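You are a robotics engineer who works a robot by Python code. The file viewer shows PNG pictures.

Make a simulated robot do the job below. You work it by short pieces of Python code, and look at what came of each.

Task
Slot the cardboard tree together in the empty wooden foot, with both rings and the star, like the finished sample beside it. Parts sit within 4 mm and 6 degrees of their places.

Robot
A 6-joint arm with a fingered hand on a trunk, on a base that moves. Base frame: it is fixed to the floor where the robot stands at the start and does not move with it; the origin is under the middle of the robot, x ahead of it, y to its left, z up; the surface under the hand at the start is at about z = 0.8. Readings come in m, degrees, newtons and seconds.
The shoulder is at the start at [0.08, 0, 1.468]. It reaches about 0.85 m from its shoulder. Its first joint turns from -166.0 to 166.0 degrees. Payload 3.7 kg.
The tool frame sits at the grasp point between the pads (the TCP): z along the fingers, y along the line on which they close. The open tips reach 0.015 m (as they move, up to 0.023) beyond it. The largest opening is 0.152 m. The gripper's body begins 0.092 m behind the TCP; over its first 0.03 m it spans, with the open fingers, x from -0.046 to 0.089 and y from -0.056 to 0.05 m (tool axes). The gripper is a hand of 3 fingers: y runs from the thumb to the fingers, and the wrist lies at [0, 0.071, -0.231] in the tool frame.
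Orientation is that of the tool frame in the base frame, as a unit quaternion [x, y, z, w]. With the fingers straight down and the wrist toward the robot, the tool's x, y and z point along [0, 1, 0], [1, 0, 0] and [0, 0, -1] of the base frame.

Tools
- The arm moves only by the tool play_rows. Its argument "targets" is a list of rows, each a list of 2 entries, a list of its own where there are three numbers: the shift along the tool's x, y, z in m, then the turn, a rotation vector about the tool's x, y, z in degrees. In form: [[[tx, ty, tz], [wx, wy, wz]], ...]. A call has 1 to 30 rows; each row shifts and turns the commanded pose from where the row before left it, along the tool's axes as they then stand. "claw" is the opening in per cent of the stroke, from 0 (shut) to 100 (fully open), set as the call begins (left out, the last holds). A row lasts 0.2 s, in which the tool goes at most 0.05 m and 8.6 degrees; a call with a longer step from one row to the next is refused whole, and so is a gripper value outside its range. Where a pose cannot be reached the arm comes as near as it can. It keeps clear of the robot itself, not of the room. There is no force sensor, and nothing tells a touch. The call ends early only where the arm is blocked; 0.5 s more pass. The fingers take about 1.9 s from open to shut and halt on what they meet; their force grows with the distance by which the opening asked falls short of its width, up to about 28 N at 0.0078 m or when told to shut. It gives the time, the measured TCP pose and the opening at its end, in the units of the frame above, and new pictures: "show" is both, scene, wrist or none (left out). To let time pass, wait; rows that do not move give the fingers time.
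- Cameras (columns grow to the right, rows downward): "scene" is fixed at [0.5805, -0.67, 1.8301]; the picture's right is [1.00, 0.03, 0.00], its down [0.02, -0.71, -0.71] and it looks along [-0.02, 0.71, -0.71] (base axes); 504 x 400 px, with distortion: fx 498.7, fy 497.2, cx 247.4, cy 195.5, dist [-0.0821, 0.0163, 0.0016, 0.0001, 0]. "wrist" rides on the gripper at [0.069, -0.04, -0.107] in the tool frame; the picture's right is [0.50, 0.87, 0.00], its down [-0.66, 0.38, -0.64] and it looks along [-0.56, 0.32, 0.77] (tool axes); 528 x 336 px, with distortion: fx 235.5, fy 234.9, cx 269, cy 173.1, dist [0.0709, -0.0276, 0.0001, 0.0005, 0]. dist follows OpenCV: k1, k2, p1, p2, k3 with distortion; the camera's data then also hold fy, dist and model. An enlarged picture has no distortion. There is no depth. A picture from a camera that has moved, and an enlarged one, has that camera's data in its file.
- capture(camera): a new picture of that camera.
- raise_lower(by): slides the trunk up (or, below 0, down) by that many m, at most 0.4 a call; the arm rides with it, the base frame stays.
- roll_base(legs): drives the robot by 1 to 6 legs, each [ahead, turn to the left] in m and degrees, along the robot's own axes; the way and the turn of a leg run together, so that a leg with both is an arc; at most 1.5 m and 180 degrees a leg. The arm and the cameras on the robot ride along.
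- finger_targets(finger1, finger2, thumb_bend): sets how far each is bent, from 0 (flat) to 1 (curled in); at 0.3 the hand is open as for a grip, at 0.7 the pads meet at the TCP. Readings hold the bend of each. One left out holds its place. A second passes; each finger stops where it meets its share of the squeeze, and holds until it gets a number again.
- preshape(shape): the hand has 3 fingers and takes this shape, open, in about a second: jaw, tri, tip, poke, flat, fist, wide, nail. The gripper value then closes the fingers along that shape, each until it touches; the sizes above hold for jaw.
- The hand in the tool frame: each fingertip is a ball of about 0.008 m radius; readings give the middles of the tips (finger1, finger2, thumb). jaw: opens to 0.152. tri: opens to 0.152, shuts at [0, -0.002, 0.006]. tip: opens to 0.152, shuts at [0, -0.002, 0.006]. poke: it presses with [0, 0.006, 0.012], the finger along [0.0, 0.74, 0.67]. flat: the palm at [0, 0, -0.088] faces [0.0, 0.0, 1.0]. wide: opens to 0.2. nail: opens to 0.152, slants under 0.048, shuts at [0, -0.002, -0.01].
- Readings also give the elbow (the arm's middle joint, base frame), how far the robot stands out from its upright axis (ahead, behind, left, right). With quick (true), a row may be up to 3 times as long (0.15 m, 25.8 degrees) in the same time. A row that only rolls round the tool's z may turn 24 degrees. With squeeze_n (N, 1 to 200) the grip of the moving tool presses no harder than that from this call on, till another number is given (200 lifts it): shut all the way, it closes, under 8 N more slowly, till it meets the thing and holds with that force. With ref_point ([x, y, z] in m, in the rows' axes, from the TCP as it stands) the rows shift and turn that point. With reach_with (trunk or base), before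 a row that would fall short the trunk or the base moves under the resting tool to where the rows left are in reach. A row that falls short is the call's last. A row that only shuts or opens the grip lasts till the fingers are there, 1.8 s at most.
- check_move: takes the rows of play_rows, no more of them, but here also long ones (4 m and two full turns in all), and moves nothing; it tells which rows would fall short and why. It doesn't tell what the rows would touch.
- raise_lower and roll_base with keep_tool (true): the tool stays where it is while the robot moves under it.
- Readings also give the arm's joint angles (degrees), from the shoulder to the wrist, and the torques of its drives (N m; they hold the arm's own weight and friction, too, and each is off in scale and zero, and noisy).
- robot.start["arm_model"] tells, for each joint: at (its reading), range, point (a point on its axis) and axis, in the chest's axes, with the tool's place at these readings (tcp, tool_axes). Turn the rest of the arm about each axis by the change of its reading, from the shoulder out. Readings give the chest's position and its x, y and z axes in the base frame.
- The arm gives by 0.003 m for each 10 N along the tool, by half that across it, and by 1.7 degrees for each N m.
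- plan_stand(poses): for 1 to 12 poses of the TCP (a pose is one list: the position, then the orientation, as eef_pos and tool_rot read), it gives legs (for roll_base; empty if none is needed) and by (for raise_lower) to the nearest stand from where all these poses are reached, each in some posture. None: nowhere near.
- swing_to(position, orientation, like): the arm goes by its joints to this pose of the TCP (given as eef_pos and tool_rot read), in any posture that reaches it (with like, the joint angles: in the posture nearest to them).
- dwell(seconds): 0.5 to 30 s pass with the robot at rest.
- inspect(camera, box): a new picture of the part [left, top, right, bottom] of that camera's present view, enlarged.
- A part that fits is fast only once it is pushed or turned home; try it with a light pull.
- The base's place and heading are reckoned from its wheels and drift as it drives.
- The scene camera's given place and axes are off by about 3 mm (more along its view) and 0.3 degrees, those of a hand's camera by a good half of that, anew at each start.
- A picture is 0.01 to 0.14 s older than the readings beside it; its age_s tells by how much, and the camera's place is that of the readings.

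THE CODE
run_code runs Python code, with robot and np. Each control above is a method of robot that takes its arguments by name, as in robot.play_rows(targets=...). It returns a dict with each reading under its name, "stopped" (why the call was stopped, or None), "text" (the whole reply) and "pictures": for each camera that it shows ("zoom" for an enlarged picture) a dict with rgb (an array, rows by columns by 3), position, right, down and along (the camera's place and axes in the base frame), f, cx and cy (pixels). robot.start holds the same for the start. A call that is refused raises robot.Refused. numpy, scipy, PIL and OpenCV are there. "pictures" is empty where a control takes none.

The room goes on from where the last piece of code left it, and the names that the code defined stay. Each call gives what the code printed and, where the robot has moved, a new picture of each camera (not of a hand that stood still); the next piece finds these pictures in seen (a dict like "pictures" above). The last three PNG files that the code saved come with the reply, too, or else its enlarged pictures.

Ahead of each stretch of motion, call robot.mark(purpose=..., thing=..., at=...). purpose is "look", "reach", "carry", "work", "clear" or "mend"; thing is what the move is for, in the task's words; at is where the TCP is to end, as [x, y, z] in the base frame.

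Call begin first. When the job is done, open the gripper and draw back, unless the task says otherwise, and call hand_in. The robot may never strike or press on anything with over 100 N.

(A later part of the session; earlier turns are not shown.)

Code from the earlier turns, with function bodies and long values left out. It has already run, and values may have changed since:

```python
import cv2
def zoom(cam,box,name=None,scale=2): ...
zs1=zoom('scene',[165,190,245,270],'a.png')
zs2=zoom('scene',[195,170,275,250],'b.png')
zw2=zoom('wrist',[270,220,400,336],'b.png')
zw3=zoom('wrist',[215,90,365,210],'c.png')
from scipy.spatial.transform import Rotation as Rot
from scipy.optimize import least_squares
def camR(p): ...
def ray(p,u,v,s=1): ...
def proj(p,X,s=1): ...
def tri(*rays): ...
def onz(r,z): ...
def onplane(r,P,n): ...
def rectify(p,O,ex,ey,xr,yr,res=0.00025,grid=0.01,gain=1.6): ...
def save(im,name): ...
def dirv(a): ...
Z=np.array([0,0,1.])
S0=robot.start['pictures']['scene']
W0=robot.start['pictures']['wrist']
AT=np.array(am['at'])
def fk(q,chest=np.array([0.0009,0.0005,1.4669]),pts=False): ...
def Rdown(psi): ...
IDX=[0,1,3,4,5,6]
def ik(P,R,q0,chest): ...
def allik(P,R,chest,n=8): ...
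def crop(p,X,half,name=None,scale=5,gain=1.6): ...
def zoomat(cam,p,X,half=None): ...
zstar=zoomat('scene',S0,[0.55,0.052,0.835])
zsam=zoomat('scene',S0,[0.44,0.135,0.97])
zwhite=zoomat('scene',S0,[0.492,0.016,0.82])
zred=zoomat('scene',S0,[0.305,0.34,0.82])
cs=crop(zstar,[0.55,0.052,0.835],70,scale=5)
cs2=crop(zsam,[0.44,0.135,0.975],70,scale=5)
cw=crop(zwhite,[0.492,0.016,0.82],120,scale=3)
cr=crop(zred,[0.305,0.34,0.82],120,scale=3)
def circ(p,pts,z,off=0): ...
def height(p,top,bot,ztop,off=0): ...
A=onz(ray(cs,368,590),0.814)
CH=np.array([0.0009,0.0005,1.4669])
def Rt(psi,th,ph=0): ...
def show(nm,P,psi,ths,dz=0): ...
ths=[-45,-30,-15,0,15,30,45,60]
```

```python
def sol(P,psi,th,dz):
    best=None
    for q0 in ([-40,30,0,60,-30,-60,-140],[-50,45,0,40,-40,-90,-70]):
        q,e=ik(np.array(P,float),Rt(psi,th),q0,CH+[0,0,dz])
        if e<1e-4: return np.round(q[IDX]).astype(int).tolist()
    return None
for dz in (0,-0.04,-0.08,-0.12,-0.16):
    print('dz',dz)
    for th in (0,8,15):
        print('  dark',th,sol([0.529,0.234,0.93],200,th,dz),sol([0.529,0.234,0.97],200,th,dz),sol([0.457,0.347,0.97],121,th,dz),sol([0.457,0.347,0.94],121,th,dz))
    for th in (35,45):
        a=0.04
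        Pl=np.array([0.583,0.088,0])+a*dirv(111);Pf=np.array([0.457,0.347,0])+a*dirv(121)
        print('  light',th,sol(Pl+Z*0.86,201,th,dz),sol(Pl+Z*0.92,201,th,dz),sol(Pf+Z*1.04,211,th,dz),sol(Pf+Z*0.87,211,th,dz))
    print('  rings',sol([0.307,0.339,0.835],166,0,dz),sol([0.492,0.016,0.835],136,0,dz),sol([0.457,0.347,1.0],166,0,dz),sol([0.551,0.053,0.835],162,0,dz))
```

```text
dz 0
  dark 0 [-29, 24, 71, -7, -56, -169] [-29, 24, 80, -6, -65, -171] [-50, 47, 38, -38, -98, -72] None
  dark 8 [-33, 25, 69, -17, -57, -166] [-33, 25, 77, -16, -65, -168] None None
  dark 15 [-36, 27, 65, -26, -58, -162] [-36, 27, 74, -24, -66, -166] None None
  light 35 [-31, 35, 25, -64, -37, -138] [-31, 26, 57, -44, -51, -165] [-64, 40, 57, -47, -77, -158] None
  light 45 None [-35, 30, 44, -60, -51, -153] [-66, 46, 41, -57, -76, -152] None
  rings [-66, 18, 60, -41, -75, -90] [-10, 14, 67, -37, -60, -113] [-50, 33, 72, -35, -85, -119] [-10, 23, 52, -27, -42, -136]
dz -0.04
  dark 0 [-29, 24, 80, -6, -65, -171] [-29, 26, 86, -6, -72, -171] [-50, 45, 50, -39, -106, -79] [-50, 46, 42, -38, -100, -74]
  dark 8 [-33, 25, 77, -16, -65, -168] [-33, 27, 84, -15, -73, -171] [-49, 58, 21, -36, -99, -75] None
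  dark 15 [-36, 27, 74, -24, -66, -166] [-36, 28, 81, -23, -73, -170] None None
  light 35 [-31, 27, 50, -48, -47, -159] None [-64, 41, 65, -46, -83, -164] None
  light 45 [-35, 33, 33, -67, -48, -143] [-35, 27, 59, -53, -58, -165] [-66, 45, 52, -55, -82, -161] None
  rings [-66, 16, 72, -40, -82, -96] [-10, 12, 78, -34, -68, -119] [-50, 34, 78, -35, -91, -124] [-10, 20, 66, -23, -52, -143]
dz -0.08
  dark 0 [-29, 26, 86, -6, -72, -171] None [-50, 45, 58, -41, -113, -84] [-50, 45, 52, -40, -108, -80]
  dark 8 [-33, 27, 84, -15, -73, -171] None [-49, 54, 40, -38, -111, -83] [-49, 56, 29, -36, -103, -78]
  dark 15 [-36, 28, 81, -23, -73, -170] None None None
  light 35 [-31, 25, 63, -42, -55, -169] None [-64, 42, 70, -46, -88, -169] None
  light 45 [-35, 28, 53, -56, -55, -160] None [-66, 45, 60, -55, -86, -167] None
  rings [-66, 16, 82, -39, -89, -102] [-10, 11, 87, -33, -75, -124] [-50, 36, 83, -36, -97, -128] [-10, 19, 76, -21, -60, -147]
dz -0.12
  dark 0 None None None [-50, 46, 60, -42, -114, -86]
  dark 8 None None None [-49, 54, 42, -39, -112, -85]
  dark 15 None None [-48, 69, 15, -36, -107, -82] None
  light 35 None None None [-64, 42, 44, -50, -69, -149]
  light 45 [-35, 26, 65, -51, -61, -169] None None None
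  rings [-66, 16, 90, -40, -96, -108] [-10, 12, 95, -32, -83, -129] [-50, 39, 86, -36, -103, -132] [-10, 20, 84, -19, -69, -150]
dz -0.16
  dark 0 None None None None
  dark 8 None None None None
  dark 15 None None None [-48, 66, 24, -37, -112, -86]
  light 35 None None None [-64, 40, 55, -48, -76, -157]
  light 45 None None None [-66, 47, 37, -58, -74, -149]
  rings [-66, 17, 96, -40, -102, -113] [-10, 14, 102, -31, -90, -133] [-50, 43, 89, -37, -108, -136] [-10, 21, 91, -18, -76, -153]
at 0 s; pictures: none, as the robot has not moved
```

```python
import copy
def pose(r): return np.array(r['eef_pos']),Rot.from_quat(r['tool_rot']).as_matrix()
last=robot.start
CP,CR=pose(last); CR=Rdown(0)
def rows_from(poses,P=None,R=None):
    P=CP.copy() if P is None else P;R=CR.copy() if R is None else R;rows=[]
    for p,r in poses:
        rows.append([(R.T@(p-P)).tolist(),Rot.from_matrix(R.T@r).as_rotvec(degrees=True).tolist()]);P,R=p,r
    return rows
def hand_pts(P,R,op):
    r=0.008+op/2; zt=-0.070+np.sqrt(max(0.085**2-(r-0.046)**2,0))
    pts=[];rad=[]
    for a in (30,150,270):
        d=dirv(a)
        tip=d*r+Z*zt; base=d*0.036+Z*-0.092
        mid=(tip+base)/2+d*0.02*(1-op/0.2)
        for t in np.linspace(0,1,9):
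            pts.append((1-t)**2*tip+2*t*(1-t)*(2*mid-(tip+base)/2)+t*t*base);rad.append(0.0085+0.004*min(1,3*t))
    for p,q in [([0,0,-0.125],0.037),([0.025,0.015,-0.11],0.022),([-0.025,0.015,-0.11],0.022),([0,-0.03,-0.11],0.022),([0.069,-0.04,-0.117],0.025),([0,0.025,-0.177],0.045),([0,0.071,-0.231],0.055)]:
        pts.append(p);rad.append(q)
    return P+np.array(pts)@R.T,np.array(rad)
OUT=np.array([(13.5,0),(13.5,30),(60,30),(52,52),(42,52),(32,72),(40,72),(34,95),(24,95),(16,114),(22,114),(12,139),(5.5,139),(5.5,153)])/1000
def panel_pts(B,ang):
    poly=np.vstack([OUT,OUT[::-1]*[-1,1]]).astype(np.float32)
    g=[(u,h) for u in np.arange(-0.06,0.0601,0.003) for h in np.arange(0,0.1531,0.003) if cv2.pointPolygonTest(poly,(float(u),float(h)),True)>-0.001]
    g=np.array(g);return np.array(B)+g[:,:1]*dirv(ang)+g[:,1:]*Z
def ring_pts(C,r): return np.array([np.array(C)+dirv(a)*r for a in range(0,360,6)])
OBS={'sample':np.vstack([panel_pts([0.442,0.137,0.823],-39),panel_pts([0.442,0.137,0.823],51),ring_pts([0.442,0.137,0.88],0.053),ring_pts([0.442,0.137,0.923],0.035),ring_pts([0.442,0.137,1.0],0.02),[[0.442,0.137,1.015]]]),
 'dark':panel_pts([0.529,0.234,0.813],110.2),'light':panel_pts([0.583,0.088,0.813],111)}
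from scipy.spatial import cKDTree
def clear(P,R,op,names=None):
    h,rad=hand_pts(P,R,op);o={}
    for k,v in OBS.items():
        if names is None or k in names: o[k]=round(float((cKDTree(v).query(h)[0]-rad).min())*1000)
    o['wall']=round(float((0.797-h@dirv(20)-rad).min())*1000);o['mat']=round(float((h[:,2]-rad-0.814).min())*1000)
    return o
qe,e=ik(np.array([0.522,0.24,1.02]),Rt(180,0),[-40,30,0,60,-30,-60,-140],CH);print(qe,e)
for t in np.linspace(0,1,16):
    q=AT+(qe-AT)*t;p,r=fk(q);print(np.round(t,2),p,r[:,2],clear(p,r,0.08))
```

```text
[ -32.9134   27.1539    0.       86.1195  -20.8584  -78.8693 -149.4181] 3.8613807208324895e-12
0.0 [0.2357 0.4386 0.9867] [ 0.0001  0.0002 -1.    ] {'sample': 271, 'dark': 286, 'light': 405, 'wall': 304, 'mat': 149}
0.07 [0.2675 0.4598 0.9862] [ 0.0745  0.1766 -0.9815] {'sample': 272, 'dark': 266, 'light': 393, 'wall': 295, 'mat': 144}
0.13 [0.2974 0.4777 0.9909] [ 0.1331  0.3389 -0.9313] {'sample': 278, 'dark': 253, 'light': 388, 'wall': 286, 'mat': 144}
0.2 [0.3241 0.4915 0.9993] [ 0.1691  0.4814 -0.8601] {'sample': 280, 'dark': 249, 'light': 388, 'wall': 278, 'mat': 146}
0.27 [0.3472 0.5005 1.0099] [ 0.1785  0.5999 -0.7799] {'sample': 269, 'dark': 251, 'light': 391, 'wall': 249, 'mat': 151}
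0.33 [0.3662 0.5043 1.0206] [ 0.1609  0.692  -0.7037] {'sample': 255, 'dark': 250, 'light': 380, 'wall': 225, 'mat': 157}
0.4 [0.3816 0.5027 1.0298] [ 0.1195  0.7561 -0.6435] {'sample': 242, 'dark': 237, 'light': 363, 'wall': 208, 'mat': 162}
0.47 [0.3941 0.4956 1.0362] [ 0.061   0.7913 -0.6084] {'sample': 229, 'dark': 216, 'light': 346, 'wall': 198, 'mat': 167}
0.53 [0.4049 0.4828 1.039 ] [-0.0056  0.7969 -0.6041] {'sample': 214, 'dark': 194, 'light': 329, 'wall': 195, 'mat': 169}
0.6 [0.4153 0.4643 1.038 ] [-0.0698  0.772  -0.6318] {'sample': 177, 'dark': 173, 'light': 307, 'wall': 195, 'mat': 170}
0.67 [0.4268 0.44   1.0337] [-0.1214  0.716  -0.6875] {'sample': 141, 'dark': 148, 'light': 269, 'wall': 199, 'mat': 169}
0.73 [0.4404 0.41   1.0275] [-0.1516  0.6284 -0.763 ] {'sample': 113, 'dark': 117, 'light': 229, 'wall': 204, 'mat': 168}
0.8 [0.4568 0.3744 1.0209] [-0.1548  0.5097 -0.8463] {'sample': 97, 'dark': 101, 'light': 194, 'wall': 192, 'mat': 167}
0.87 [0.4762 0.3336 1.0161] [-0.1288  0.3621 -0.9232] {'sample': 100, 'dark': 77, 'light': 169, 'wall': 180, 'mat': 168}
0.93 [0.4982 0.2884 1.0151] [-0.0755  0.1899 -0.9789] {'sample': 81, 'dark': 48, 'light': 159, 'wall': 170, 'mat': 173}
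1.0 [0.522 0.24  1.02 ] [-0.  0. -1.] {'sample': 52, 'dark': 48, 'light': 130, 'wall': 160, 'mat': 183}
at 0 s; pictures: none, as the robot has not moved
```

```python
LOG=[]
def status(r):
    global last
    last=r;p,R=pose(r)
    print('stopped',r['stopped'],'t',r['t'],'pos',p,'err mm',np.round((p-CP)*1000,1),'rot err',np.round(Rot.from_matrix(R@CR.T).as_rotvec(degrees=True),2),'w',r['grip_width'],'q',r['joint angles'],'chest',r['chest position'])
def play(poses,**kw):
    global CP,CR
    rows=rows_from(poses)
    r=robot.play_rows(targets=rows,**kw)
    CP,CR=poses[-1][0].copy(),poses[-1][1].copy();status(r);return r
def ease(n,a=0.2):
    v=np.array([min(1,(i+0.5)/(a*n),(n-i-0.5)/(a*n)) for i in range(n)]);return np.cumsum(v)/v.sum()
qe,e=ik(np.array([0.526,0.238,1.015]),Rt(183,0),qe,CH)
for n,a in [(30,0.12)]:
    poses=[fk(AT+(qe-AT)*t) for t in ease(n,a)]
    poses[-1]=(np.array([0.526,0.238,1.015]),Rt(183,0))
    rows=rows_from(poses)
    print(max(np.linalg.norm(r[1]) for r in rows),max(np.linalg.norm(r[0]) for r in rows))
chk=robot.check_move(targets=rows);print(chk['text'])
```

```text
8.477749553594993 0.029460135032780086
every row is in reach
fingertips at the last pose, as now bent (base frame): [[0.487, 0.163, 1.01], [0.48, 0.309, 1.01], [0.609, 0.243, 1.01]]
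at 0 s; pictures: scene, wrist
```

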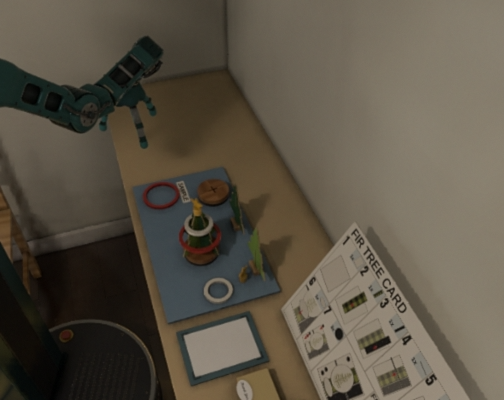

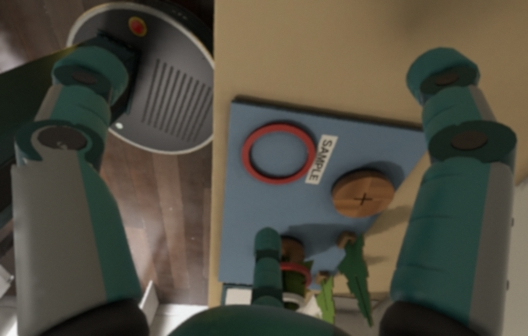

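```python
PIC={}
def grab(tag,cam,base,X,half=None):
    p=zoomat(cam,base,X,half);p['cam']=cam;p['tool']=pose(last);p['tips']=np.array(last['fingertips']);PIC[tag]=p;return p
grab('w0_foot','wrist',W0,[0.457,0.347,0.838]);grab('w0_dark','wrist',W0,[0.528,0.233,0.89],75);grab('w0_label','wrist',W0,[0.37,0.35,0.814],50)
grab('s0_foot','scene',S0,[0.457,0.347,0.838]);grab('s0_dark','scene',S0,[0.528,0.233,0.89]);grab('s0_light','scene',S0,[0.583,0.088,0.89]);grab('s0_label','scene',S0,[0.37,0.35,0.814]);grab('s0_sample','scene',S0,[0.442,0.137,0.91],50)
grab('s0_hand','scene',S0,[0.235,0.42,0.98],45)
robot.mark(purpose='reach',thing='dark green tree panel',at=[0.530,0.233,0.938])
r=play(poses,claw=45)
print(r['fingertips'],r['bend'])
```

```text
stopped None t 6.5 pos [0.5257 0.2388 1.0163] err mm [-0.3  0.8  1.3] rot err [-0.08  0.08 -0.08] w 0.0679 q [-32.0, 27.2, 0.0, 84.9, -18.7, -76.5, -152.4] chest [0.001, 0.0005, 1.4669]
[[0.0358, 0.021, 0.006], [-0.0363, 0.0212, 0.0062], [0.0, -0.0417, 0.0062]] [0.52, 0.52, 0.52]
at 6 s; pictures: scene, wrist, 024_zoom.png, 025_zoom.png, 026_zoom.png
```

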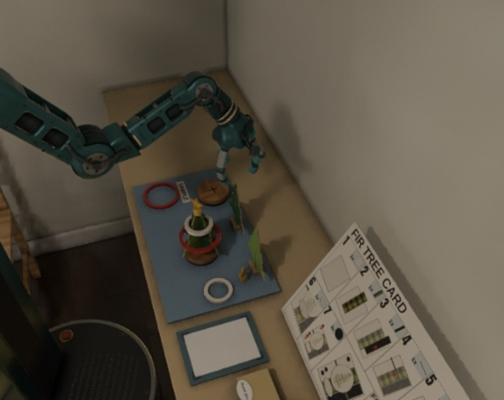

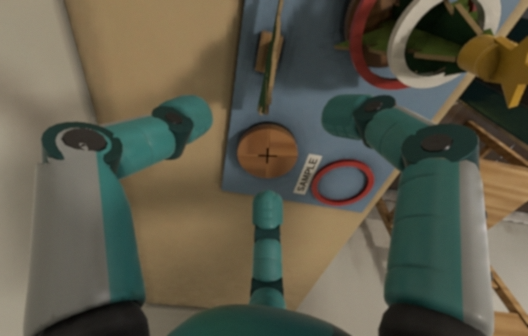

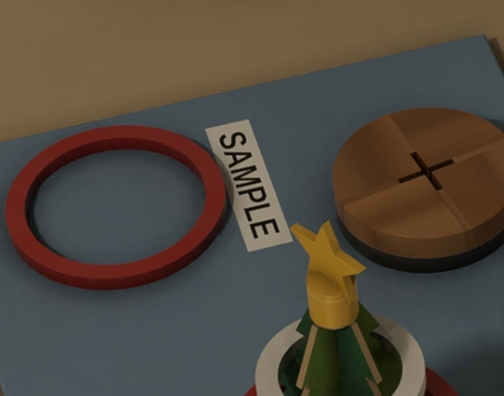

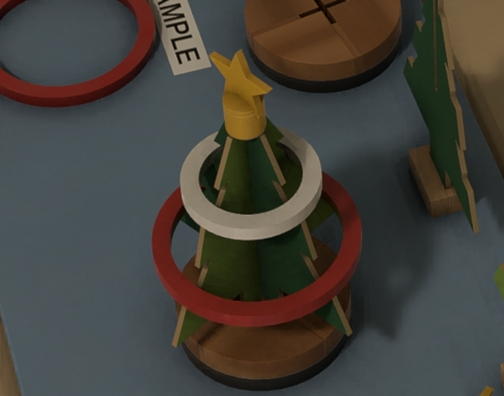

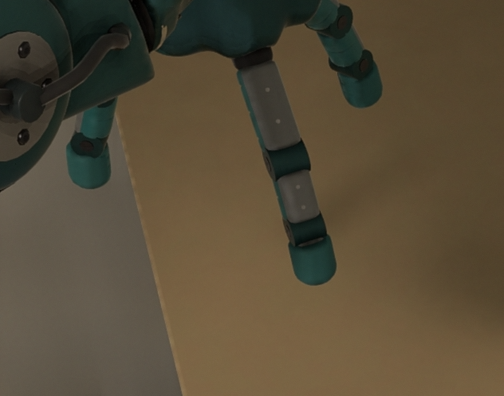

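```python
W1=seen['wrist'];S1=seen['scene']
grab('w1_foot','wrist',W1,[0.457,0.347,0.838]);grab('w1_label','wrist',W1,[0.37,0.35,0.814],55);grab('w1_dark','wrist',W1,[0.528,0.233,0.87],95)
grab('w1_sample','wrist',W1,[0.442,0.137,0.92],110)
def trio(tags,X,mm,name,size=600,gain=1.7):
    out=[]
    for t in tags:
        p=PIC[t];d=np.dot(np.array(X)-p['position'],p['along']);half=mm/1000*p['f']/d
        u,v=proj(p,X)[0];s=size/(2*half)
        M=np.array([[s,0,size/2-u*s],[0,s,size/2-v*s]])
        im=cv2.warpAffine(p['rgb'],M,(size,size),flags=cv2.INTER_CUBIC)
        q=dict(p);q['rgb']=np.clip(im.astype(float)*gain,0,255).astype(np.uint8);q['f']=p['f']*s;q['cx']=p['cx']*s+M[0,2];q['cy']=p['cy']*s+M[1,2]
        out.append(q)
    if name: save(np.hstack([q['rgb'] for q in out]),name)
    return out
T1=trio(['s0_foot','w0_foot','w1_foot'],[0.457,0.347,0.838],20,'a.png',500)
T2=trio(['s0_label','w0_label','w1_label'],[0.372,0.352,0.814],50,'b.png',500)
im=PIC['w1_dark']['rgb'];save(cv2.resize(im[:,160:370],None,fx=3,fy=3,interpolation=cv2.INTER_CUBIC),'c.png')
```

```text
at 6 s; pictures: a.png, b.png, c.png
```

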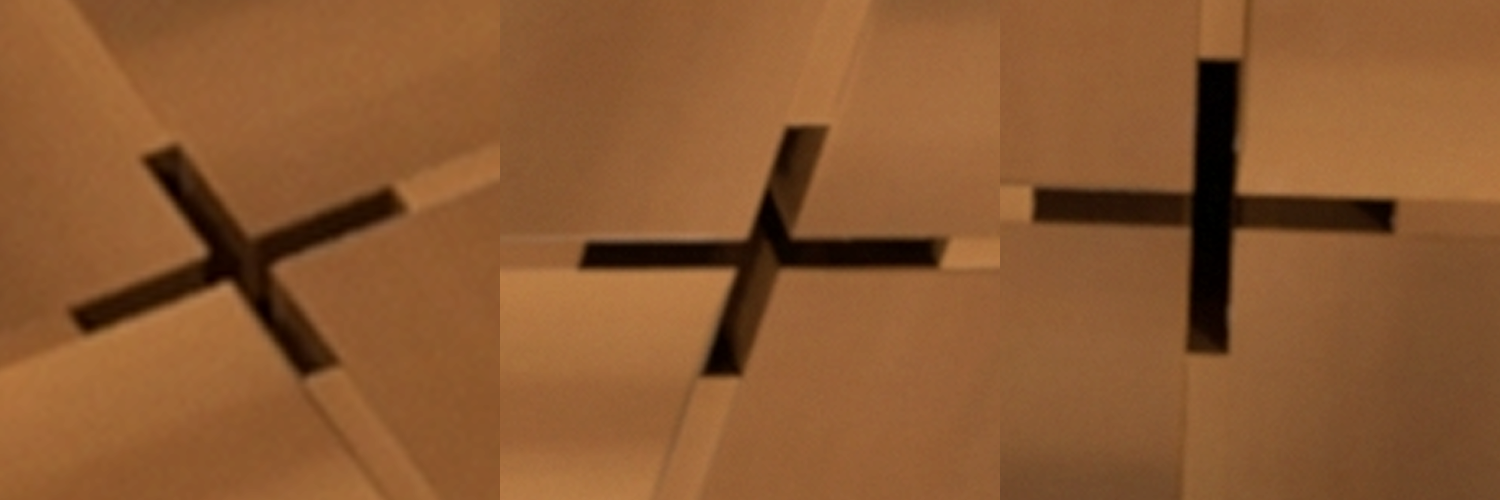

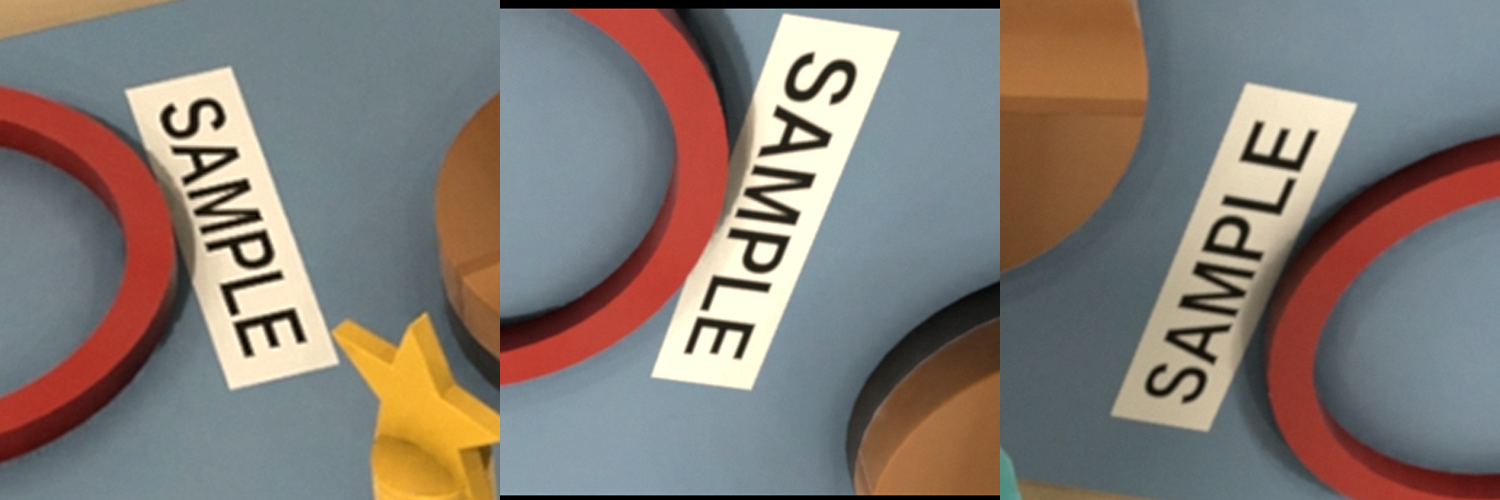

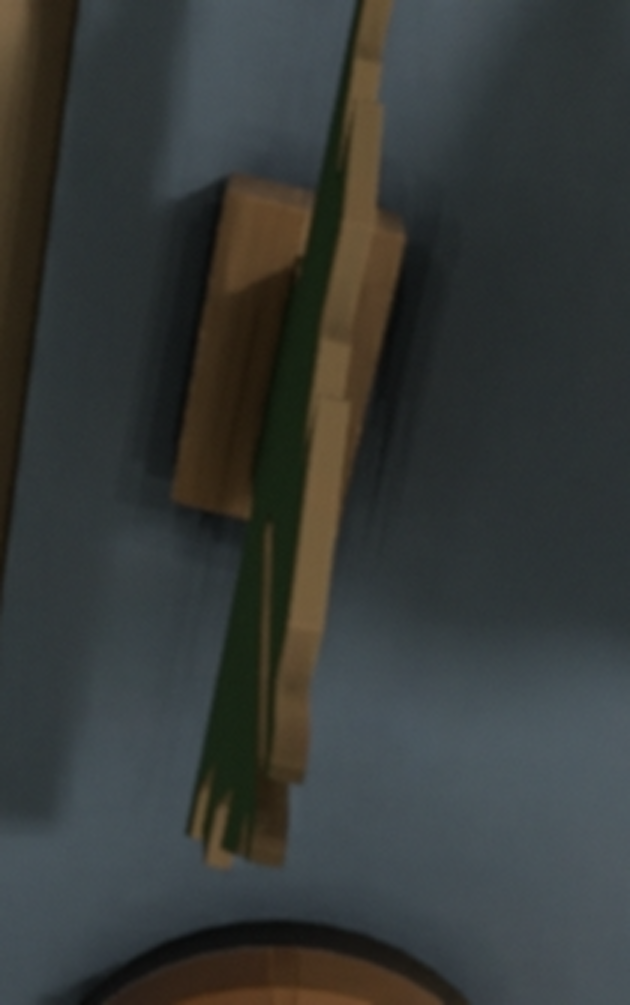

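```python
OBSV=[]  # (view, pointname, uv, sigma px)
def addobs(view,d,off=0,sig=1.5):
    for k,(u,v) in d.items(): OBSV.append((view,k,np.array([u-off,v],float),sig))
for q,t in zip(T1,['s','w0','w1']): q['pose']=t
for q,t in zip(T2,['s','w0','w1']): q['pose']=t
addobs(T1[0],dict(NW=(141,157),NE=(180,145),SW=(305,378),SE=(342,366),WN=(69,310),WS=(85,335),EN=(394,186),ES=(411,210)),0,2)
addobs(T1[1],dict(NW=(788,127),NE=(830,125),SW=(700,376),SE=(741,376),WN=(585,242),WS=(578,268),EN=(947,238),ES=(940,267)),500,2)
addobs(T1[2],dict(SE=(1199,59),SW=(1240,60),NE=(1187,352),NW=(1228,353),ES=(1033,186),EN=(1032,220),WS=(1394,200),WN=(1393,233)),1000,2)
addobs(T2[0],dict(lNW=(125,90),lNE=(231,66),lSE=(339,364),lSW=(231,390)),0,1)
addobs(T2[1],dict(lNW=(783,14),lNE=(900,31),lSE=(752,390),lSW=(651,376)),500,1)
addobs(T2[2],dict(lSE=(1246,83),lSW=(1357,103),lNW=(1208,431),lNE=(1110,415)),1000,1)
CAL={'scene':np.zeros(6),'wrist':np.zeros(6)};PERR={}
def cal(p,C=None,E=None):
    C=CAL if C is None else C;E=PERR if E is None else E
    R=camR(p);x=C[p['cam']].copy()
    if p.get('pose') in E: x=x+E[p['pose']]
    q=dict(p);q['position']=p['position']+R.T@x[:3]/1000
    R2=Rot.from_rotvec(np.radians(x[3:])).as_matrix().T@R
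    q['right'],q['down'],q['along']=R2;return q
def BA(verbose=True):
    global CAL,PERR,PTS
    names=sorted({o[1] for o in OBSV});ps=sorted({o[0]['pose'] for o in OBSV if o[0]['cam']=='wrist'})
    X0=np.array([tri(*[ray(o[0],*o[2]) for o in OBSV if o[1]==n])[0] for n in names])
    def unpack(x):
        return {'scene':x[:6],'wrist':x[6:12]},{k:x[12+6*i:18+6*i] for i,k in enumerate(ps)},dict(zip(names,x[12+6*len(ps):].reshape(-1,3)/1000))
    def f(x):
        C,E,X=unpack(x);res=[x[:6]/[3,3,5,.3,.3,.3],x[6:12]/[1.7,1.7,2.5,.17,.17,.17]]+[E[k]/[.3,.3,.3,.05,.05,.05] for k in ps]
        cache={}
        for v,n,uv,s in OBSV:
            if id(v) not in cache: cache[id(v)]=cal(v,C,E)
            res.append((proj(cache[id(v)],X[n])[0]-uv)/s)
        lab=[X[n][2] for n in names if n.startswith('l')]
        res.append((np.array(lab)-np.mean(lab))/0.0001)
        return np.concatenate(res)
    s=least_squares(f,np.r_[np.zeros(12+6*len(ps)),X0.ravel()*1000])
    CAL,PERR,PTS=unpack(s.x)
    if verbose:
        sd=np.sqrt(np.diag(np.linalg.inv(s.jac.T@s.jac)))
        print('cost',2*s.cost,len(s.fun)-len(s.x));print(CAL,'\n',sd[:12],'\n',PERR)
        for n in names: print(n,PTS[n]*1000)
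        print('sd pt',sd[12+6*len(ps):][:3])
BA()
```

```text
cost 13.881790155654468 40
{'scene': array([ 0.6934, -1.1051,  0.1539, -0.1049,  0.1291,  0.0049]), 'wrist': array([ 0.7707, -0.0701,  0.5468,  0.0463, -0.0382, -0.0507])} 
 [2.5909 2.5666 4.5524 0.1152 0.1061 0.1522 0.8319 1.424  1.669  0.1283
 0.1251 0.144 ] 
 {'w0': array([ 0.007 , -0.0975,  0.1209,  0.0241, -0.0193,  0.0132]), 'w1': array([ 0.017 ,  0.0953, -0.1131, -0.0201,  0.016 , -0.0176])}
EN [471.7411 355.229  835.3148]
ES [473.4384 352.4575 835.3945]
NE [454.2236 359.7603 835.287 ]
NW [451.3179 358.0232 835.4581]
SE [468.9667 334.8245 835.3317]
SW [466.1382 333.1871 835.3596]
WN [446.7876 340.3892 835.4262]
WS [448.4136 337.7562 835.2995]
lNE [365.7521 405.8029 811.4948]
lNW [344.952  398.0036 811.5262]
lSE [396.9694 321.1849 811.5348]
lSW [376.2907 313.459  811.4882]
sd pt [0.5036 0.4658 2.4834]
at 6 s; pictures: none, as the robot has not moved
```

```python
from scipy.ndimage import map_coordinates, gaussian_filter
# shape params (mm)
SH=dict(tw=13.7,h1=30,w1=60,w2=52,h2=52,w3=42,w4=32,h3=72,w5=40,w6=34,h4=95,w7=24,w8=16,h5=114,w9=22,w10=12,h6=139,w11=5.5,h7=153,sw=1.7,hs=76.5,t=2.8)
def outline(kind,S=None):
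    S=SH if S is None else S;g=S.get
    o=[(g('tw'),0),(g('tw'),g('h1')),(g('w1'),g('h1')),(g('w2'),g('h2')),(g('w3'),g('h2')),(g('w4'),g('h3')),(g('w5'),g('h3')),(g('w6'),g('h4')),(g('w7'),g('h4')),(g('w8'),g('h5')),(g('w9'),g('h5')),(g('w10'),g('h6')),(g('w11'),g('h6')),(g('w11'),g('h7'))]
    if kind=='dark': o=o+[(g('sw'),g('h7')),(g('sw'),g('hs'))]
    else: o=[(g('sw'),g('hs')),(g('sw'),0)]+o
    o=np.array(o,float);return np.vstack([o,o[::-1]*[-1,1]])/1000
def PR(x): # x: bottom centre mm, yaw of plane, tilt about in-plane axis, roll about normal ; local (u,n,h)
    return np.array(x[:3])/1000,(Rot.from_euler('z',x[3],degrees=True)*Rot.from_euler('x',x[4],degrees=True)*Rot.from_euler('y',x[5],degrees=True)).as_matrix()
def unPR(B,R):
    a=Rot.from_matrix(R).as_euler('ZXY',degrees=True);return np.r_[B*1000,a]
def edges_local(kind,S=None,idx=None):
    S=SH if S is None else S
    o=outline(kind,S);t=S['t']/2000;n=len(o);A=[];Bq=[]
    for s in (-1,1):
        for i in range(n):
            j=(i+1)%n;A.append([o[i,0],s*t,o[i,1]]);Bq.append([o[j,0],s*t,o[j,1]])
    for i in range(n): A.append([o[i,0],-t,o[i,1]]);Bq.append([o[i,0],t,o[i,1]])
    return np.array(A),np.array(Bq)
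def inpoly(o,P):
    x,y=P[...,0],P[...,1];ins=np.zeros(x.shape,bool)
    for i in range(len(o)):
        a,b=o[i],o[(i+1)%len(o)]
        if a[1]==b[1]: continue
        ins^=((a[1]>y)!=(b[1]>y))&(x<(b[0]-a[0])*(y-a[1])/(b[1]-a[1])+a[0])
    return ins
def occluded(X,C,kind,x):
    B,R=PR(x);L=(X-B)@R;Cl=(C-B)@R;D=Cl-L;dist=np.linalg.norm(D,axis=1);D=D/dist[:,None];t=SH['t']/2000-2e-5
    dn=np.where(np.abs(D[:,1])<1e-6,1e-6,D[:,1]);s0=(-t-L[:,1])/dn;s1=(t-L[:,1])/dn
    lo=np.maximum(np.minimum(s0,s1),3e-4);hi=np.minimum(np.maximum(s0,s1),np.minimum(dist,0.4));ok=hi>lo
    ss=lo[:,None]+(hi-lo)[:,None]*np.linspace(0,1,14)[None]
    Pp=L[:,None,:]+ss[...,None]*D[:,None,:]
    return ok&inpoly(outline(kind),Pp[...,[0,2]]).any(1)
def finger_spheres(p):
    P,R=p['tool'];pts=[];rad=[]
    for tip in p['tips']:
        r=np.linalg.norm(tip[:2]);d=np.r_[tip[:2]/r,0];base=d*0.036+Z*-0.092
        mid=(tip+base)/2+d*(0.034-0.25*r)
        for t in np.linspace(0,1,22):
            pts.append((1-t)**2*tip+2*t*(1-t)*(2*mid-(tip+base)/2)+t*t*base);rad.append(0.0105+0.004*min(1,2*t))
    return P+np.array(pts)@R.T,np.array(rad)
def occ_hand(X,C,p):
    h,rad=finger_spheres(p)
    if p['cam']=='scene':
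        P,R=p['tool'];h=np.vstack([h,P+np.array([[0,0,-0.125],[0,0.025,-0.177],[0,0.071,-0.231]])@R.T]);rad=np.r_[rad,0.055,0.05,0.06]
    D=C-X;L=np.linalg.norm(D,axis=1);D=D/L[:,None];V=h[None]-X[:,None];s=np.clip((V*D[:,None]).sum(2),0,L[:,None])
    return (np.linalg.norm(V-s[...,None]*D[:,None],axis=2)<rad[None]).any(1)
def samples(kind,x,p,others=(),zmin=0,step=0.0012):
    A,Bq=edges_local(kind);ei=[];tt=[]
    for i in range(len(A)):
        L=np.linalg.norm(Bq[i]-A[i]);n=max(2,int(L/step))
        for t in np.linspace(0,1,n+2)[1:-1]: ei.append(i);tt.append(t)
    ei=np.array(ei);tt=np.array(tt);B,R=PR(x);X=(A[ei]+(Bq[ei]-A[ei])*tt[:,None])@R.T+B
    C=p['position'];vis=~occluded(X,C,kind,x)&~occ_hand(X,C,p)&(X[:,2]>zmin)&((X-C)@p['along']>0.02)
    for k2,x2 in others: vis&=~occluded(X,C,k2,x2)
    uv=proj(p,X);H,W=p['rgb'].shape[:2];vis&=(uv[:,0]>6)&(uv[:,0]<W-7)&(uv[:,1]>6)&(uv[:,1]<H-7)
    return ei[vis],tt[vis]
def spts(kind,x,ei,tt,S=None):
    A,Bq=edges_local(kind,S);B,R=PR(x);return (A[ei]+(Bq[ei]-A[ei])*tt[:,None])@R.T+B
def search(p,uv,nrm,rng_px,thr=2.0):
    if '_g' not in p: p['_g']=gaussian_filter(np.sqrt(p['rgb'].astype(float))*12,(0.6,0.6,0))
    s=np.arange(-rng_px-0.5,rng_px+0.51,0.25);Pp=uv[:,None]+s[None,:,None]*nrm[:,None];tan=nrm[:,::-1]*[1,-1]
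    v=0
    for k in (-1,0,1):
        Q=Pp+k*tan[:,None];v=v+np.stack([map_coordinates(p['_g'][...,c],[Q[...,1],Q[...,0]],order=1,mode='nearest') for c in range(3)],-1)/3
    g=np.linalg.norm(v[:,4:]-v[:,:-4],axis=2);s=s[2:-2]
    pk=(g[:,1:-1]>=g[:,:-2])&(g[:,1:-1]>g[:,2:])&(g[:,1:-1]>thr)
    sc=np.where(pk,np.sqrt(g[:,1:-1])*np.exp(-0.5*(s[None,1:-1]/(0.6*rng_px))**2),0);j=sc.argmax(1)+1;i=np.arange(len(j))
    a,b,c=g[i,j-1],g[i,j],g[i,j+1];d=0.5*(a-c)/np.where(np.abs(a-2*b+c)<1e-9,-1,a-2*b+c)
    return s[j]+0.25*np.clip(d,-1,1),sc.max(1)>0,b
def fitpanel(kind,x,views,ranges=(6,4,3,2,2),shape=(),others=(),zmin=0,prior=None,shift=None,quiet=False):
    x=np.array(x,float);shape=list(shape);x00=x.copy();sh0=np.array([SH[k] for k in shape],float)
    for p in views: search(p,np.zeros((1,2)),np.array([[1.,0]]),1)
    vs=[cal(p) for p in views]
    for rg in ranges:
        data=[]
        for p in vs:
            ei,tt=samples(kind,x,p,others,zmin)
            if len(ei)==0: continue
            uv=proj(p,spts(kind,x,ei,tt));u2=proj(p,spts(kind,x,ei,tt+0.01));d=u2-uv;d/=np.linalg.norm(d,axis=1)[:,None]+1e-12;nrm=d[:,::-1]*[1,-1]
            off,ok,g=search(p,uv,nrm,rg);data.append((p,ei[ok],tt[ok],(uv+off[:,None]*nrm)[ok],nrm[ok],np.minimum(g[ok]/8,1)))
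        def f(y):
            S=dict(SH);S.update(zip(shape,y[6:]))
            r=[((proj(p,spts(kind,y[:6],ei,tt,S))-uv)*nrm).sum(1)*w for p,ei,tt,uv,nrm,w in data]
            return np.concatenate(r+[(y[6:]-sh0)*0.3,(y[:6]-x00)*(0.05 if prior is None else np.array(prior))])
        s=least_squares(f,np.r_[x,[SH[k] for k in shape]],loss='cauchy',f_scale=max(0.4,rg/5),max_nfev=15);x=s.x[:6];SH.update(zip(shape,map(float,s.x[6:])))
    if not quiet:
        print(kind,np.round(x,2),[(len(d[1]),round(float(np.median(np.abs(((proj(d[0],spts(kind,x,d[1],d[2]))-d[3])*d[4]).sum(1)))),2)) for d in data])
    return x
def overlay(p,items,scale=2,gain=1.6,zmin=0,extra=None,box=None):
    q=cal(p);im=cv2.resize(np.clip(p['rgb']*gain,0,255).astype(np.uint8),None,fx=scale,fy=scale,interpolation=cv2.INTER_CUBIC)
    for k,(kind,x) in enumerate(items):
        ei,tt=samples(kind,x,q,[it for j,it in enumerate(items) if j!=k],zmin)
        for u,v in proj(q,spts(kind,x,ei,tt),scale) if len(ei) else []: cv2.circle(im,(int(round(u*4)),int(round(v*4))),4,(255,0,255) if kind=='dark' else (255,30,30),-1,cv2.LINE_AA,2)
    if extra is not None:
        for u,v in proj(q,extra,scale): cv2.circle(im,(int(round(u*4)),int(round(v*4))),5,(0,255,255),-1,cv2.LINE_AA,2)
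    return im
def hcat(ims):
    H=max(i.shape[0] for i in ims);return np.hstack([np.pad(i,((0,H-i.shape[0]),(0,0),(0,0))) for i in ims])
for t in PIC: PIC[t]['pose']=t[:2] if t[0]=='w' else 's'
cs2_=cal({**zs2,'cam':'scene'});cw2_=cal({**zw2,'cam':'wrist','pose':'w0'})
for nm,a,b in [('far',(450,320),(691,70)),('near',(587,638),(545,275)),('slot',(513,357),(650,320)),('top',(508,137),(728,613))]:
    print(nm,tri(ray(cs2_,*a,2),ray(cw2_,*b,2)))
V=[PIC['s0_dark'],PIC['w0_dark'],PIC['w1_dark']]
xd=fitpanel('dark',[532,234.5,811.7,110.2,0,0],V,ranges=(10,8,6,4),zmin=0.828)
xd=fitpanel('dark',xd,V,ranges=(5,4,3,2,2),zmin=0.828,shape=[k for k in SH if k!='h1'])
print({k:round(v,2) for k,v in SH.items()})
save(hcat([overlay(V[0],[('dark',xd)],zmin=0.828)[:,330:680],overlay(V[1],[('dark',xd)],3,zmin=0.828)[:,500:1100],overlay(V[2],[('dark',xd)],3,zmin=0.828)[:,600:950]]),'a.png')
```

```text
far (array([0.51  , 0.2899, 0.8421]), [0.01, 0.01])
near (array([0.552 , 0.1752, 0.8409]), [0.17, 0.17])
slot (array([0.5308, 0.2323, 0.888 ]), [0.08, 0.08])
top (array([0.5297, 0.2329, 0.9667]), [1.3, 1.3])
dark [531.86 232.46 811.7  110.33   0.08  -0.07] [(672, 0.42), (282, 0.63), (577, 0.52)]
dark [531.92 232.46 811.44 110.35   0.05  -0.17] [(668, 0.24), (284, 0.2), (569, 0.29)]
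{'tw': 13.66, 'h1': 30, 'w1': 61.69, 'w2': 52.11, 'h2': 51.58, 'w3': 44.45, 'w4': 31.86, 'h3': 72.15, 'w5': 40.69, 'w6': 34.01, 'h4': 96.37, 'w7': 26.39, 'w8': 15.6, 'h5': 114.88, 'w9': 22.64, 'w10': 10.83, 'h6': 140.86, 'w11': 5.54, 'h7': 153.96, 'sw': 2.32, 'hs': 76.21, 't': 3.01}
at 6 s; pictures: a.png
```

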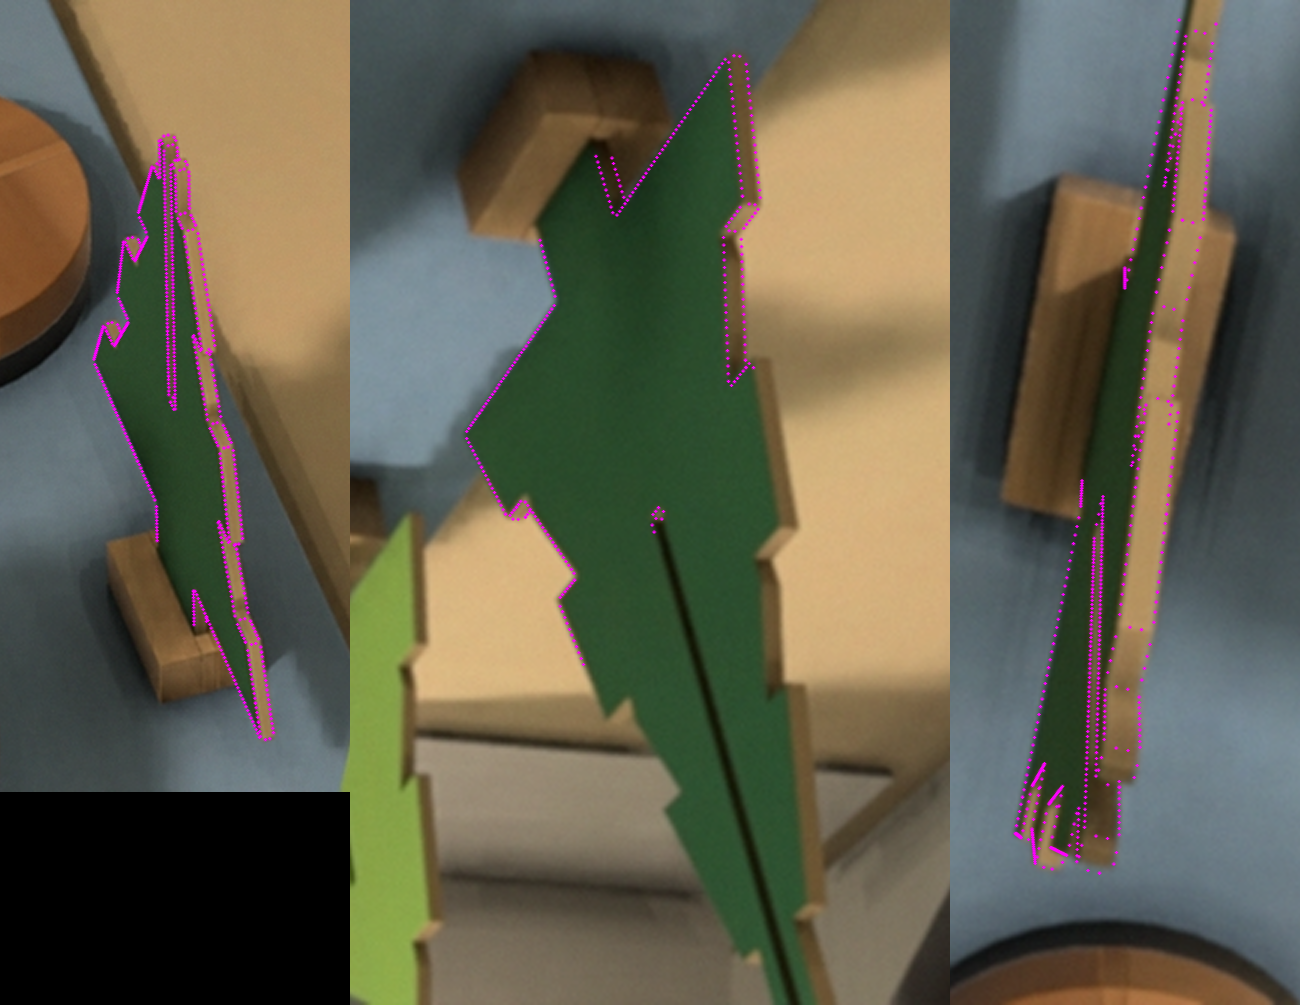

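```python
def finger_spheres(p):
    P,R=p['tool'];pts=[];rad=[]
    for tip in p['tips']:
        r=np.linalg.norm(tip[:2]);d=np.r_[tip[:2]/r,0];base=d*0.036+Z*-0.082
        mid=(tip+base)/2+d*(0.028-0.2*r)
        for t in np.linspace(0,1,22):
            pts.append((1-t)**2*tip+2*t*(1-t)*(2*mid-(tip+base)/2)+t*t*base);rad.append(0.0095+0.002*min(1,2*t))
    return P+np.array(pts)@R.T,np.array(rad)
def handov(p):
    im=p['rgb'].copy();h,rad=finger_spheres(p);q=cal(p);d=(h-q['position'])@q['along']
    for (u,v),r,z in zip(proj(q,h)[::3],rad[::3],d[::3]):
        if z>0.015: cv2.circle(im,(int(u),int(v)),int(r*p['f']/z),(255,255,0),1)
    return im
W0x={**W0,'cam':'wrist','pose':'w0','tool':PIC['w0_foot']['tool'],'tips':PIC['w0_foot']['tips']};W1x={**W1,'cam':'wrist','pose':'w1','tool':PIC['w1_foot']['tool'],'tips':PIC['w1_foot']['tips']}
save(hcat([handov(W0x),handov(W1x)]),'b.png')
_occ=occ_hand
occ_hand=lambda X,C,p: np.zeros(len(X),bool) if p.get('nomask') else _occ(X,C,p)
V[1]['nomask']=True
xd=fitpanel('dark',xd,V,ranges=(4,3,2,2,1.5),zmin=0.828,shape=[k for k in SH if k!='h1'])
print({k:round(v,2) for k,v in SH.items()})
save(hcat([overlay(V[1],[('dark',xd)],4,zmin=0.828)[:,700:1400]]),'a.png')
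zw2x={**zw2,'cam':'wrist','pose':'w0','tool':PIC['w0_foot']['tool'],'tips':PIC['w0_foot']['tips'],'nomask':True}
xl=fitpanel('light',[586,87,811.5,110.5,0,0],[PIC['s0_light'],zw2x],ranges=(6,4,3,2,2),zmin=0.828)
save(hcat([overlay(PIC['s0_light'],[('light',xl)],3,zmin=0.828)[:,550:1000],overlay(zw2x,[('light',xl)],4,zmin=0.828)[500:,700:1200]]),'c.png')
```

```text
dark [531.92 232.45 811.43 110.39   0.05  -0.13] [(668, 0.28), (616, 0.24), (557, 0.34)]
{'tw': 13.67, 'h1': 30, 'w1': 61.75, 'w2': 52.08, 'h2': 51.62, 'w3': 44.47, 'w4': 31.91, 'h3': 72.08, 'w5': 40.7, 'w6': 33.96, 'h4': 95.72, 'w7': 26.56, 'w8': 15.88, 'h5': 113.98, 'w9': 22.88, 'w10': 10.78, 'h6': 140.77, 'w11': 5.62, 'h7': 154.72, 'sw': 1.86, 'hs': 76.11, 't': 3.0}
light [585.79  86.61 811.6  110.35   0.08   0.15] [(648, 0.31), (458, 0.42)]
at 6 s; pictures: b.png, a.png, c.png
```

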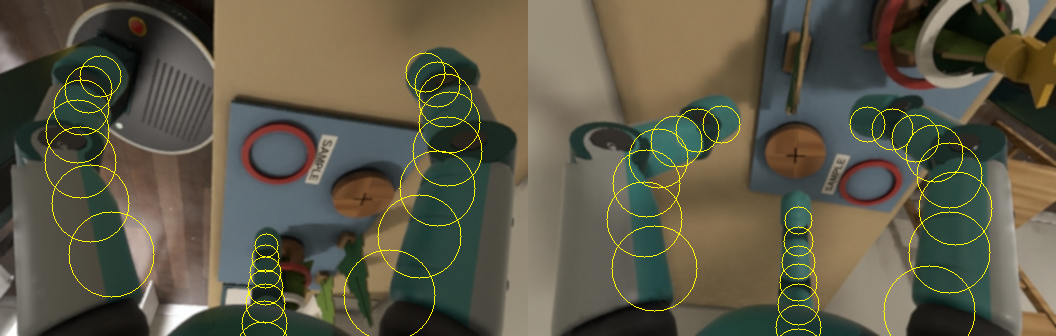

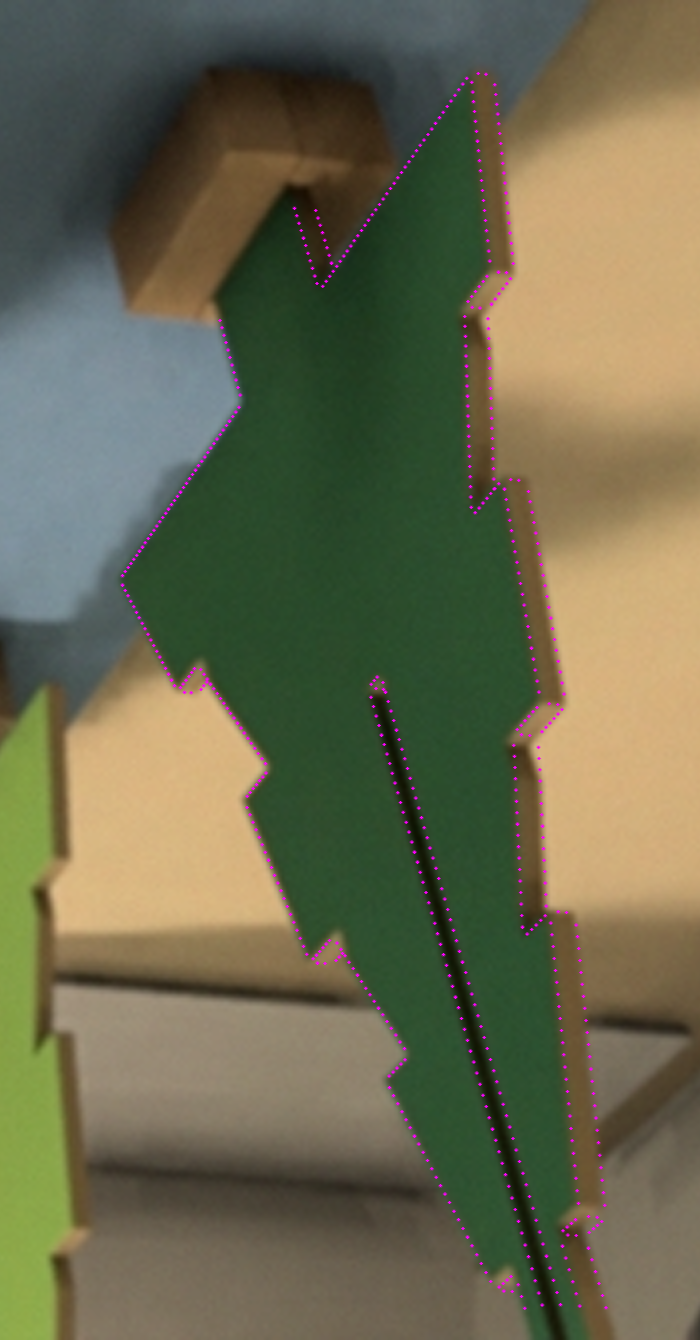

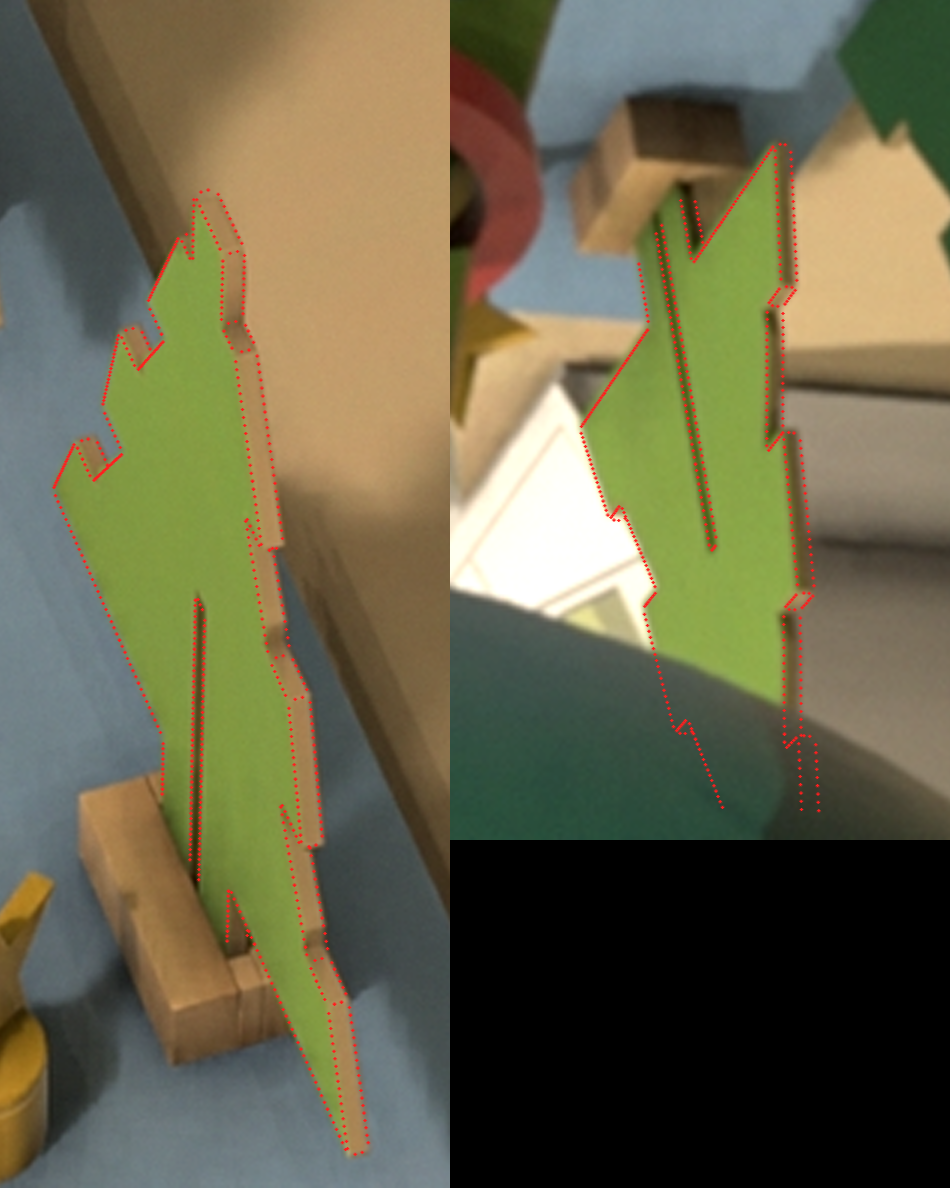

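```python
from scipy.spatial.transform import Slerp
def line(P1,R1,n,P0=None,R0=None,a=0.3):
    P0=CP if P0 is None else P0;R0=CR if R0 is None else R0
    sl=Slerp([0,1],Rot.from_matrix([R0,R1]))
    return [(P0+(np.array(P1)-P0)*t,sl(min(t,1)).as_matrix()) for t in (ease(n,a) if n>1 else [1.])]
for p,nm,uvs in [(W1x,'w1',[(85,140),(172,117)]),(W0x,'w0',[(62,137),(90,72)])]:
    P,R=p['tool']
    for uv in uvs:
        X=onplane(ray(cal(p),*uv),P+R[:,0]*0.010,R[:,0]);print(nm,R.T@(X-P))
OBS['dark']=panel_pts(xd[:3]/1000,xd[3]);OBS['light']=panel_pts(xl[:3]/1000,xl[3])
psi=xd[3]+90
Rg=Rt(psi,0);Pg=xd[:3]/1000+Z*(0.119+0.006)+0.0032*dirv(psi)
poses=line(Pg,Rg,8)
for (p,R) in poses: print(p,clear(p,R,0.045),np.round(ik(p,R,last['joint angles'],CH)[0]))
up=[(Pg+Z*0.022,Rg)]
print(robot.check_move(targets=rows_from(poses+up))['text'])
```

```text
w1 [ 0.01   -0.0684 -0.0452]
w1 [ 0.01   -0.053  -0.0149]
w0 [ 0.01   -0.0687 -0.0505]
w0 [ 0.01   -0.0805 -0.0142]
[0.5261 0.2378 1.0121] {'sample': 62, 'dark': 34, 'light': 132, 'wall': 162, 'mat': 176} [ -32.   27.    0.   85.  -18.  -76. -153.]
[0.5264 0.237  1.0034] {'sample': 60, 'dark': 28, 'light': 127, 'wall': 162, 'mat': 167} [ -32.   26.    0.   84.  -17.  -74. -155.]
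[0.5269 0.2358 0.9896] {'sample': 57, 'dark': 20, 'light': 118, 'wall': 161, 'mat': 154} [ -31.   25.    0.   82.  -15.  -71. -157.]
[0.5275 0.2347 0.9757] {'sample': 56, 'dark': 18, 'light': 110, 'wall': 160, 'mat': 140} [ -30.   25.    0.   80.  -13.  -67. -161.]
[0.528  0.2335 0.9618] {'sample': 56, 'dark': 14, 'light': 101, 'wall': 160, 'mat': 126} [ -30.   24.    0.   78.  -11.  -64. -164.]
[0.5285 0.2323 0.948 ] {'sample': 57, 'dark': 11, 'light': 92, 'wall': 159, 'mat': 112} [ -29.   24.    0.   76.   -8.  -60. -167.]
[0.5288 0.2316 0.9393] {'sample': 55, 'dark': 11, 'light': 87, 'wall': 156, 'mat': 103} [ -29.   24.    0.   74.   -7.  -58. -170.]
[0.5289 0.2313 0.9364] {'sample': 54, 'dark': 11, 'light': 86, 'wall': 155, 'mat': 100} [ -28.   24.    0.   73.   -6.  -58. -171.]
every row is in reach
fingertips at the last pose, as now bent (base frame): [[0.521, 0.191, 0.953], [0.496, 0.258, 0.953], [0.568, 0.246, 0.953]]
at 6 s; pictures: scene, wrist
```

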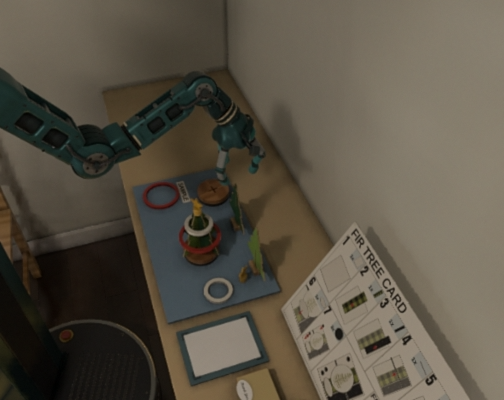

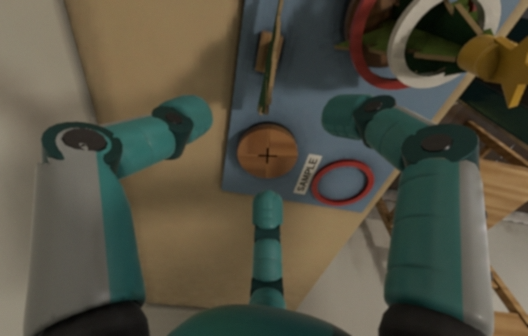

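```python
Rg=Rt(psi,3);Pg=xd[:3]/1000+Z*0.119-Rg@np.array([0,-0.0032,0.006])
r=play(line(Pg,Rg,8),claw=25,show='both')
def snap(tag,r=None):
    out={}
    for c in ('wrist','scene'):
        p=robot.capture(camera=c)['pictures'][c] if r is None else r['pictures'][c]
        p['cam']=c;p['tool']=pose(last);p['tips']=np.array(last['fingertips']);p['pose']=tag if c=='wrist' else 's';out[c]=p;PIC[tag+'_'+c]=p
    return out['wrist'],out['scene']
def gz(tag,base,X,half=None):
    p=grab(tag,base['cam'],base,X,half);p['pose']=base['pose'];return p
W,S=snap('w2',r)
a=gz('w2_a',W,xd[:3]/1000+Z*0.09,130);b=gz('w2_b',W,xd[:3]/1000+Z*0.03,80)
x2=fitpanel('dark',xd,[a,b],zmin=0.828,ranges=(5,3,2,2),prior=[.3,.3,2,2,2,2])
P,R=pose(last);B,Rp=PR(x2);print('panel grip point in tool',R.T@(B+Rp@[0,0,0.119]-P), 'normal',R.T@Rp[:,1])
save(overlay(a,[('dark',x2)],2,zmin=0.828),'a.png')
```

```text
stopped None t 8.4 pos [0.528  0.233  0.9371] err mm [-0.8  1.4  0.7] rot err [ 0.12 -0.02 -0.09] w 0.0382 q [-30.1, 24.3, 0.0, 72.3, -10.0, -57.8, -168.8] chest [0.0011, 0.0004, 1.4669]
dark [531.64 232.83 811.23 110.12   0.04  -0.22] [(588, 0.34), (300, 0.26)]
panel grip point in tool [ 0.0015 -0.0034  0.007 ] normal [-0.003   1.     -0.0019]
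at 8 s; pictures: scene, wrist, a.png
```

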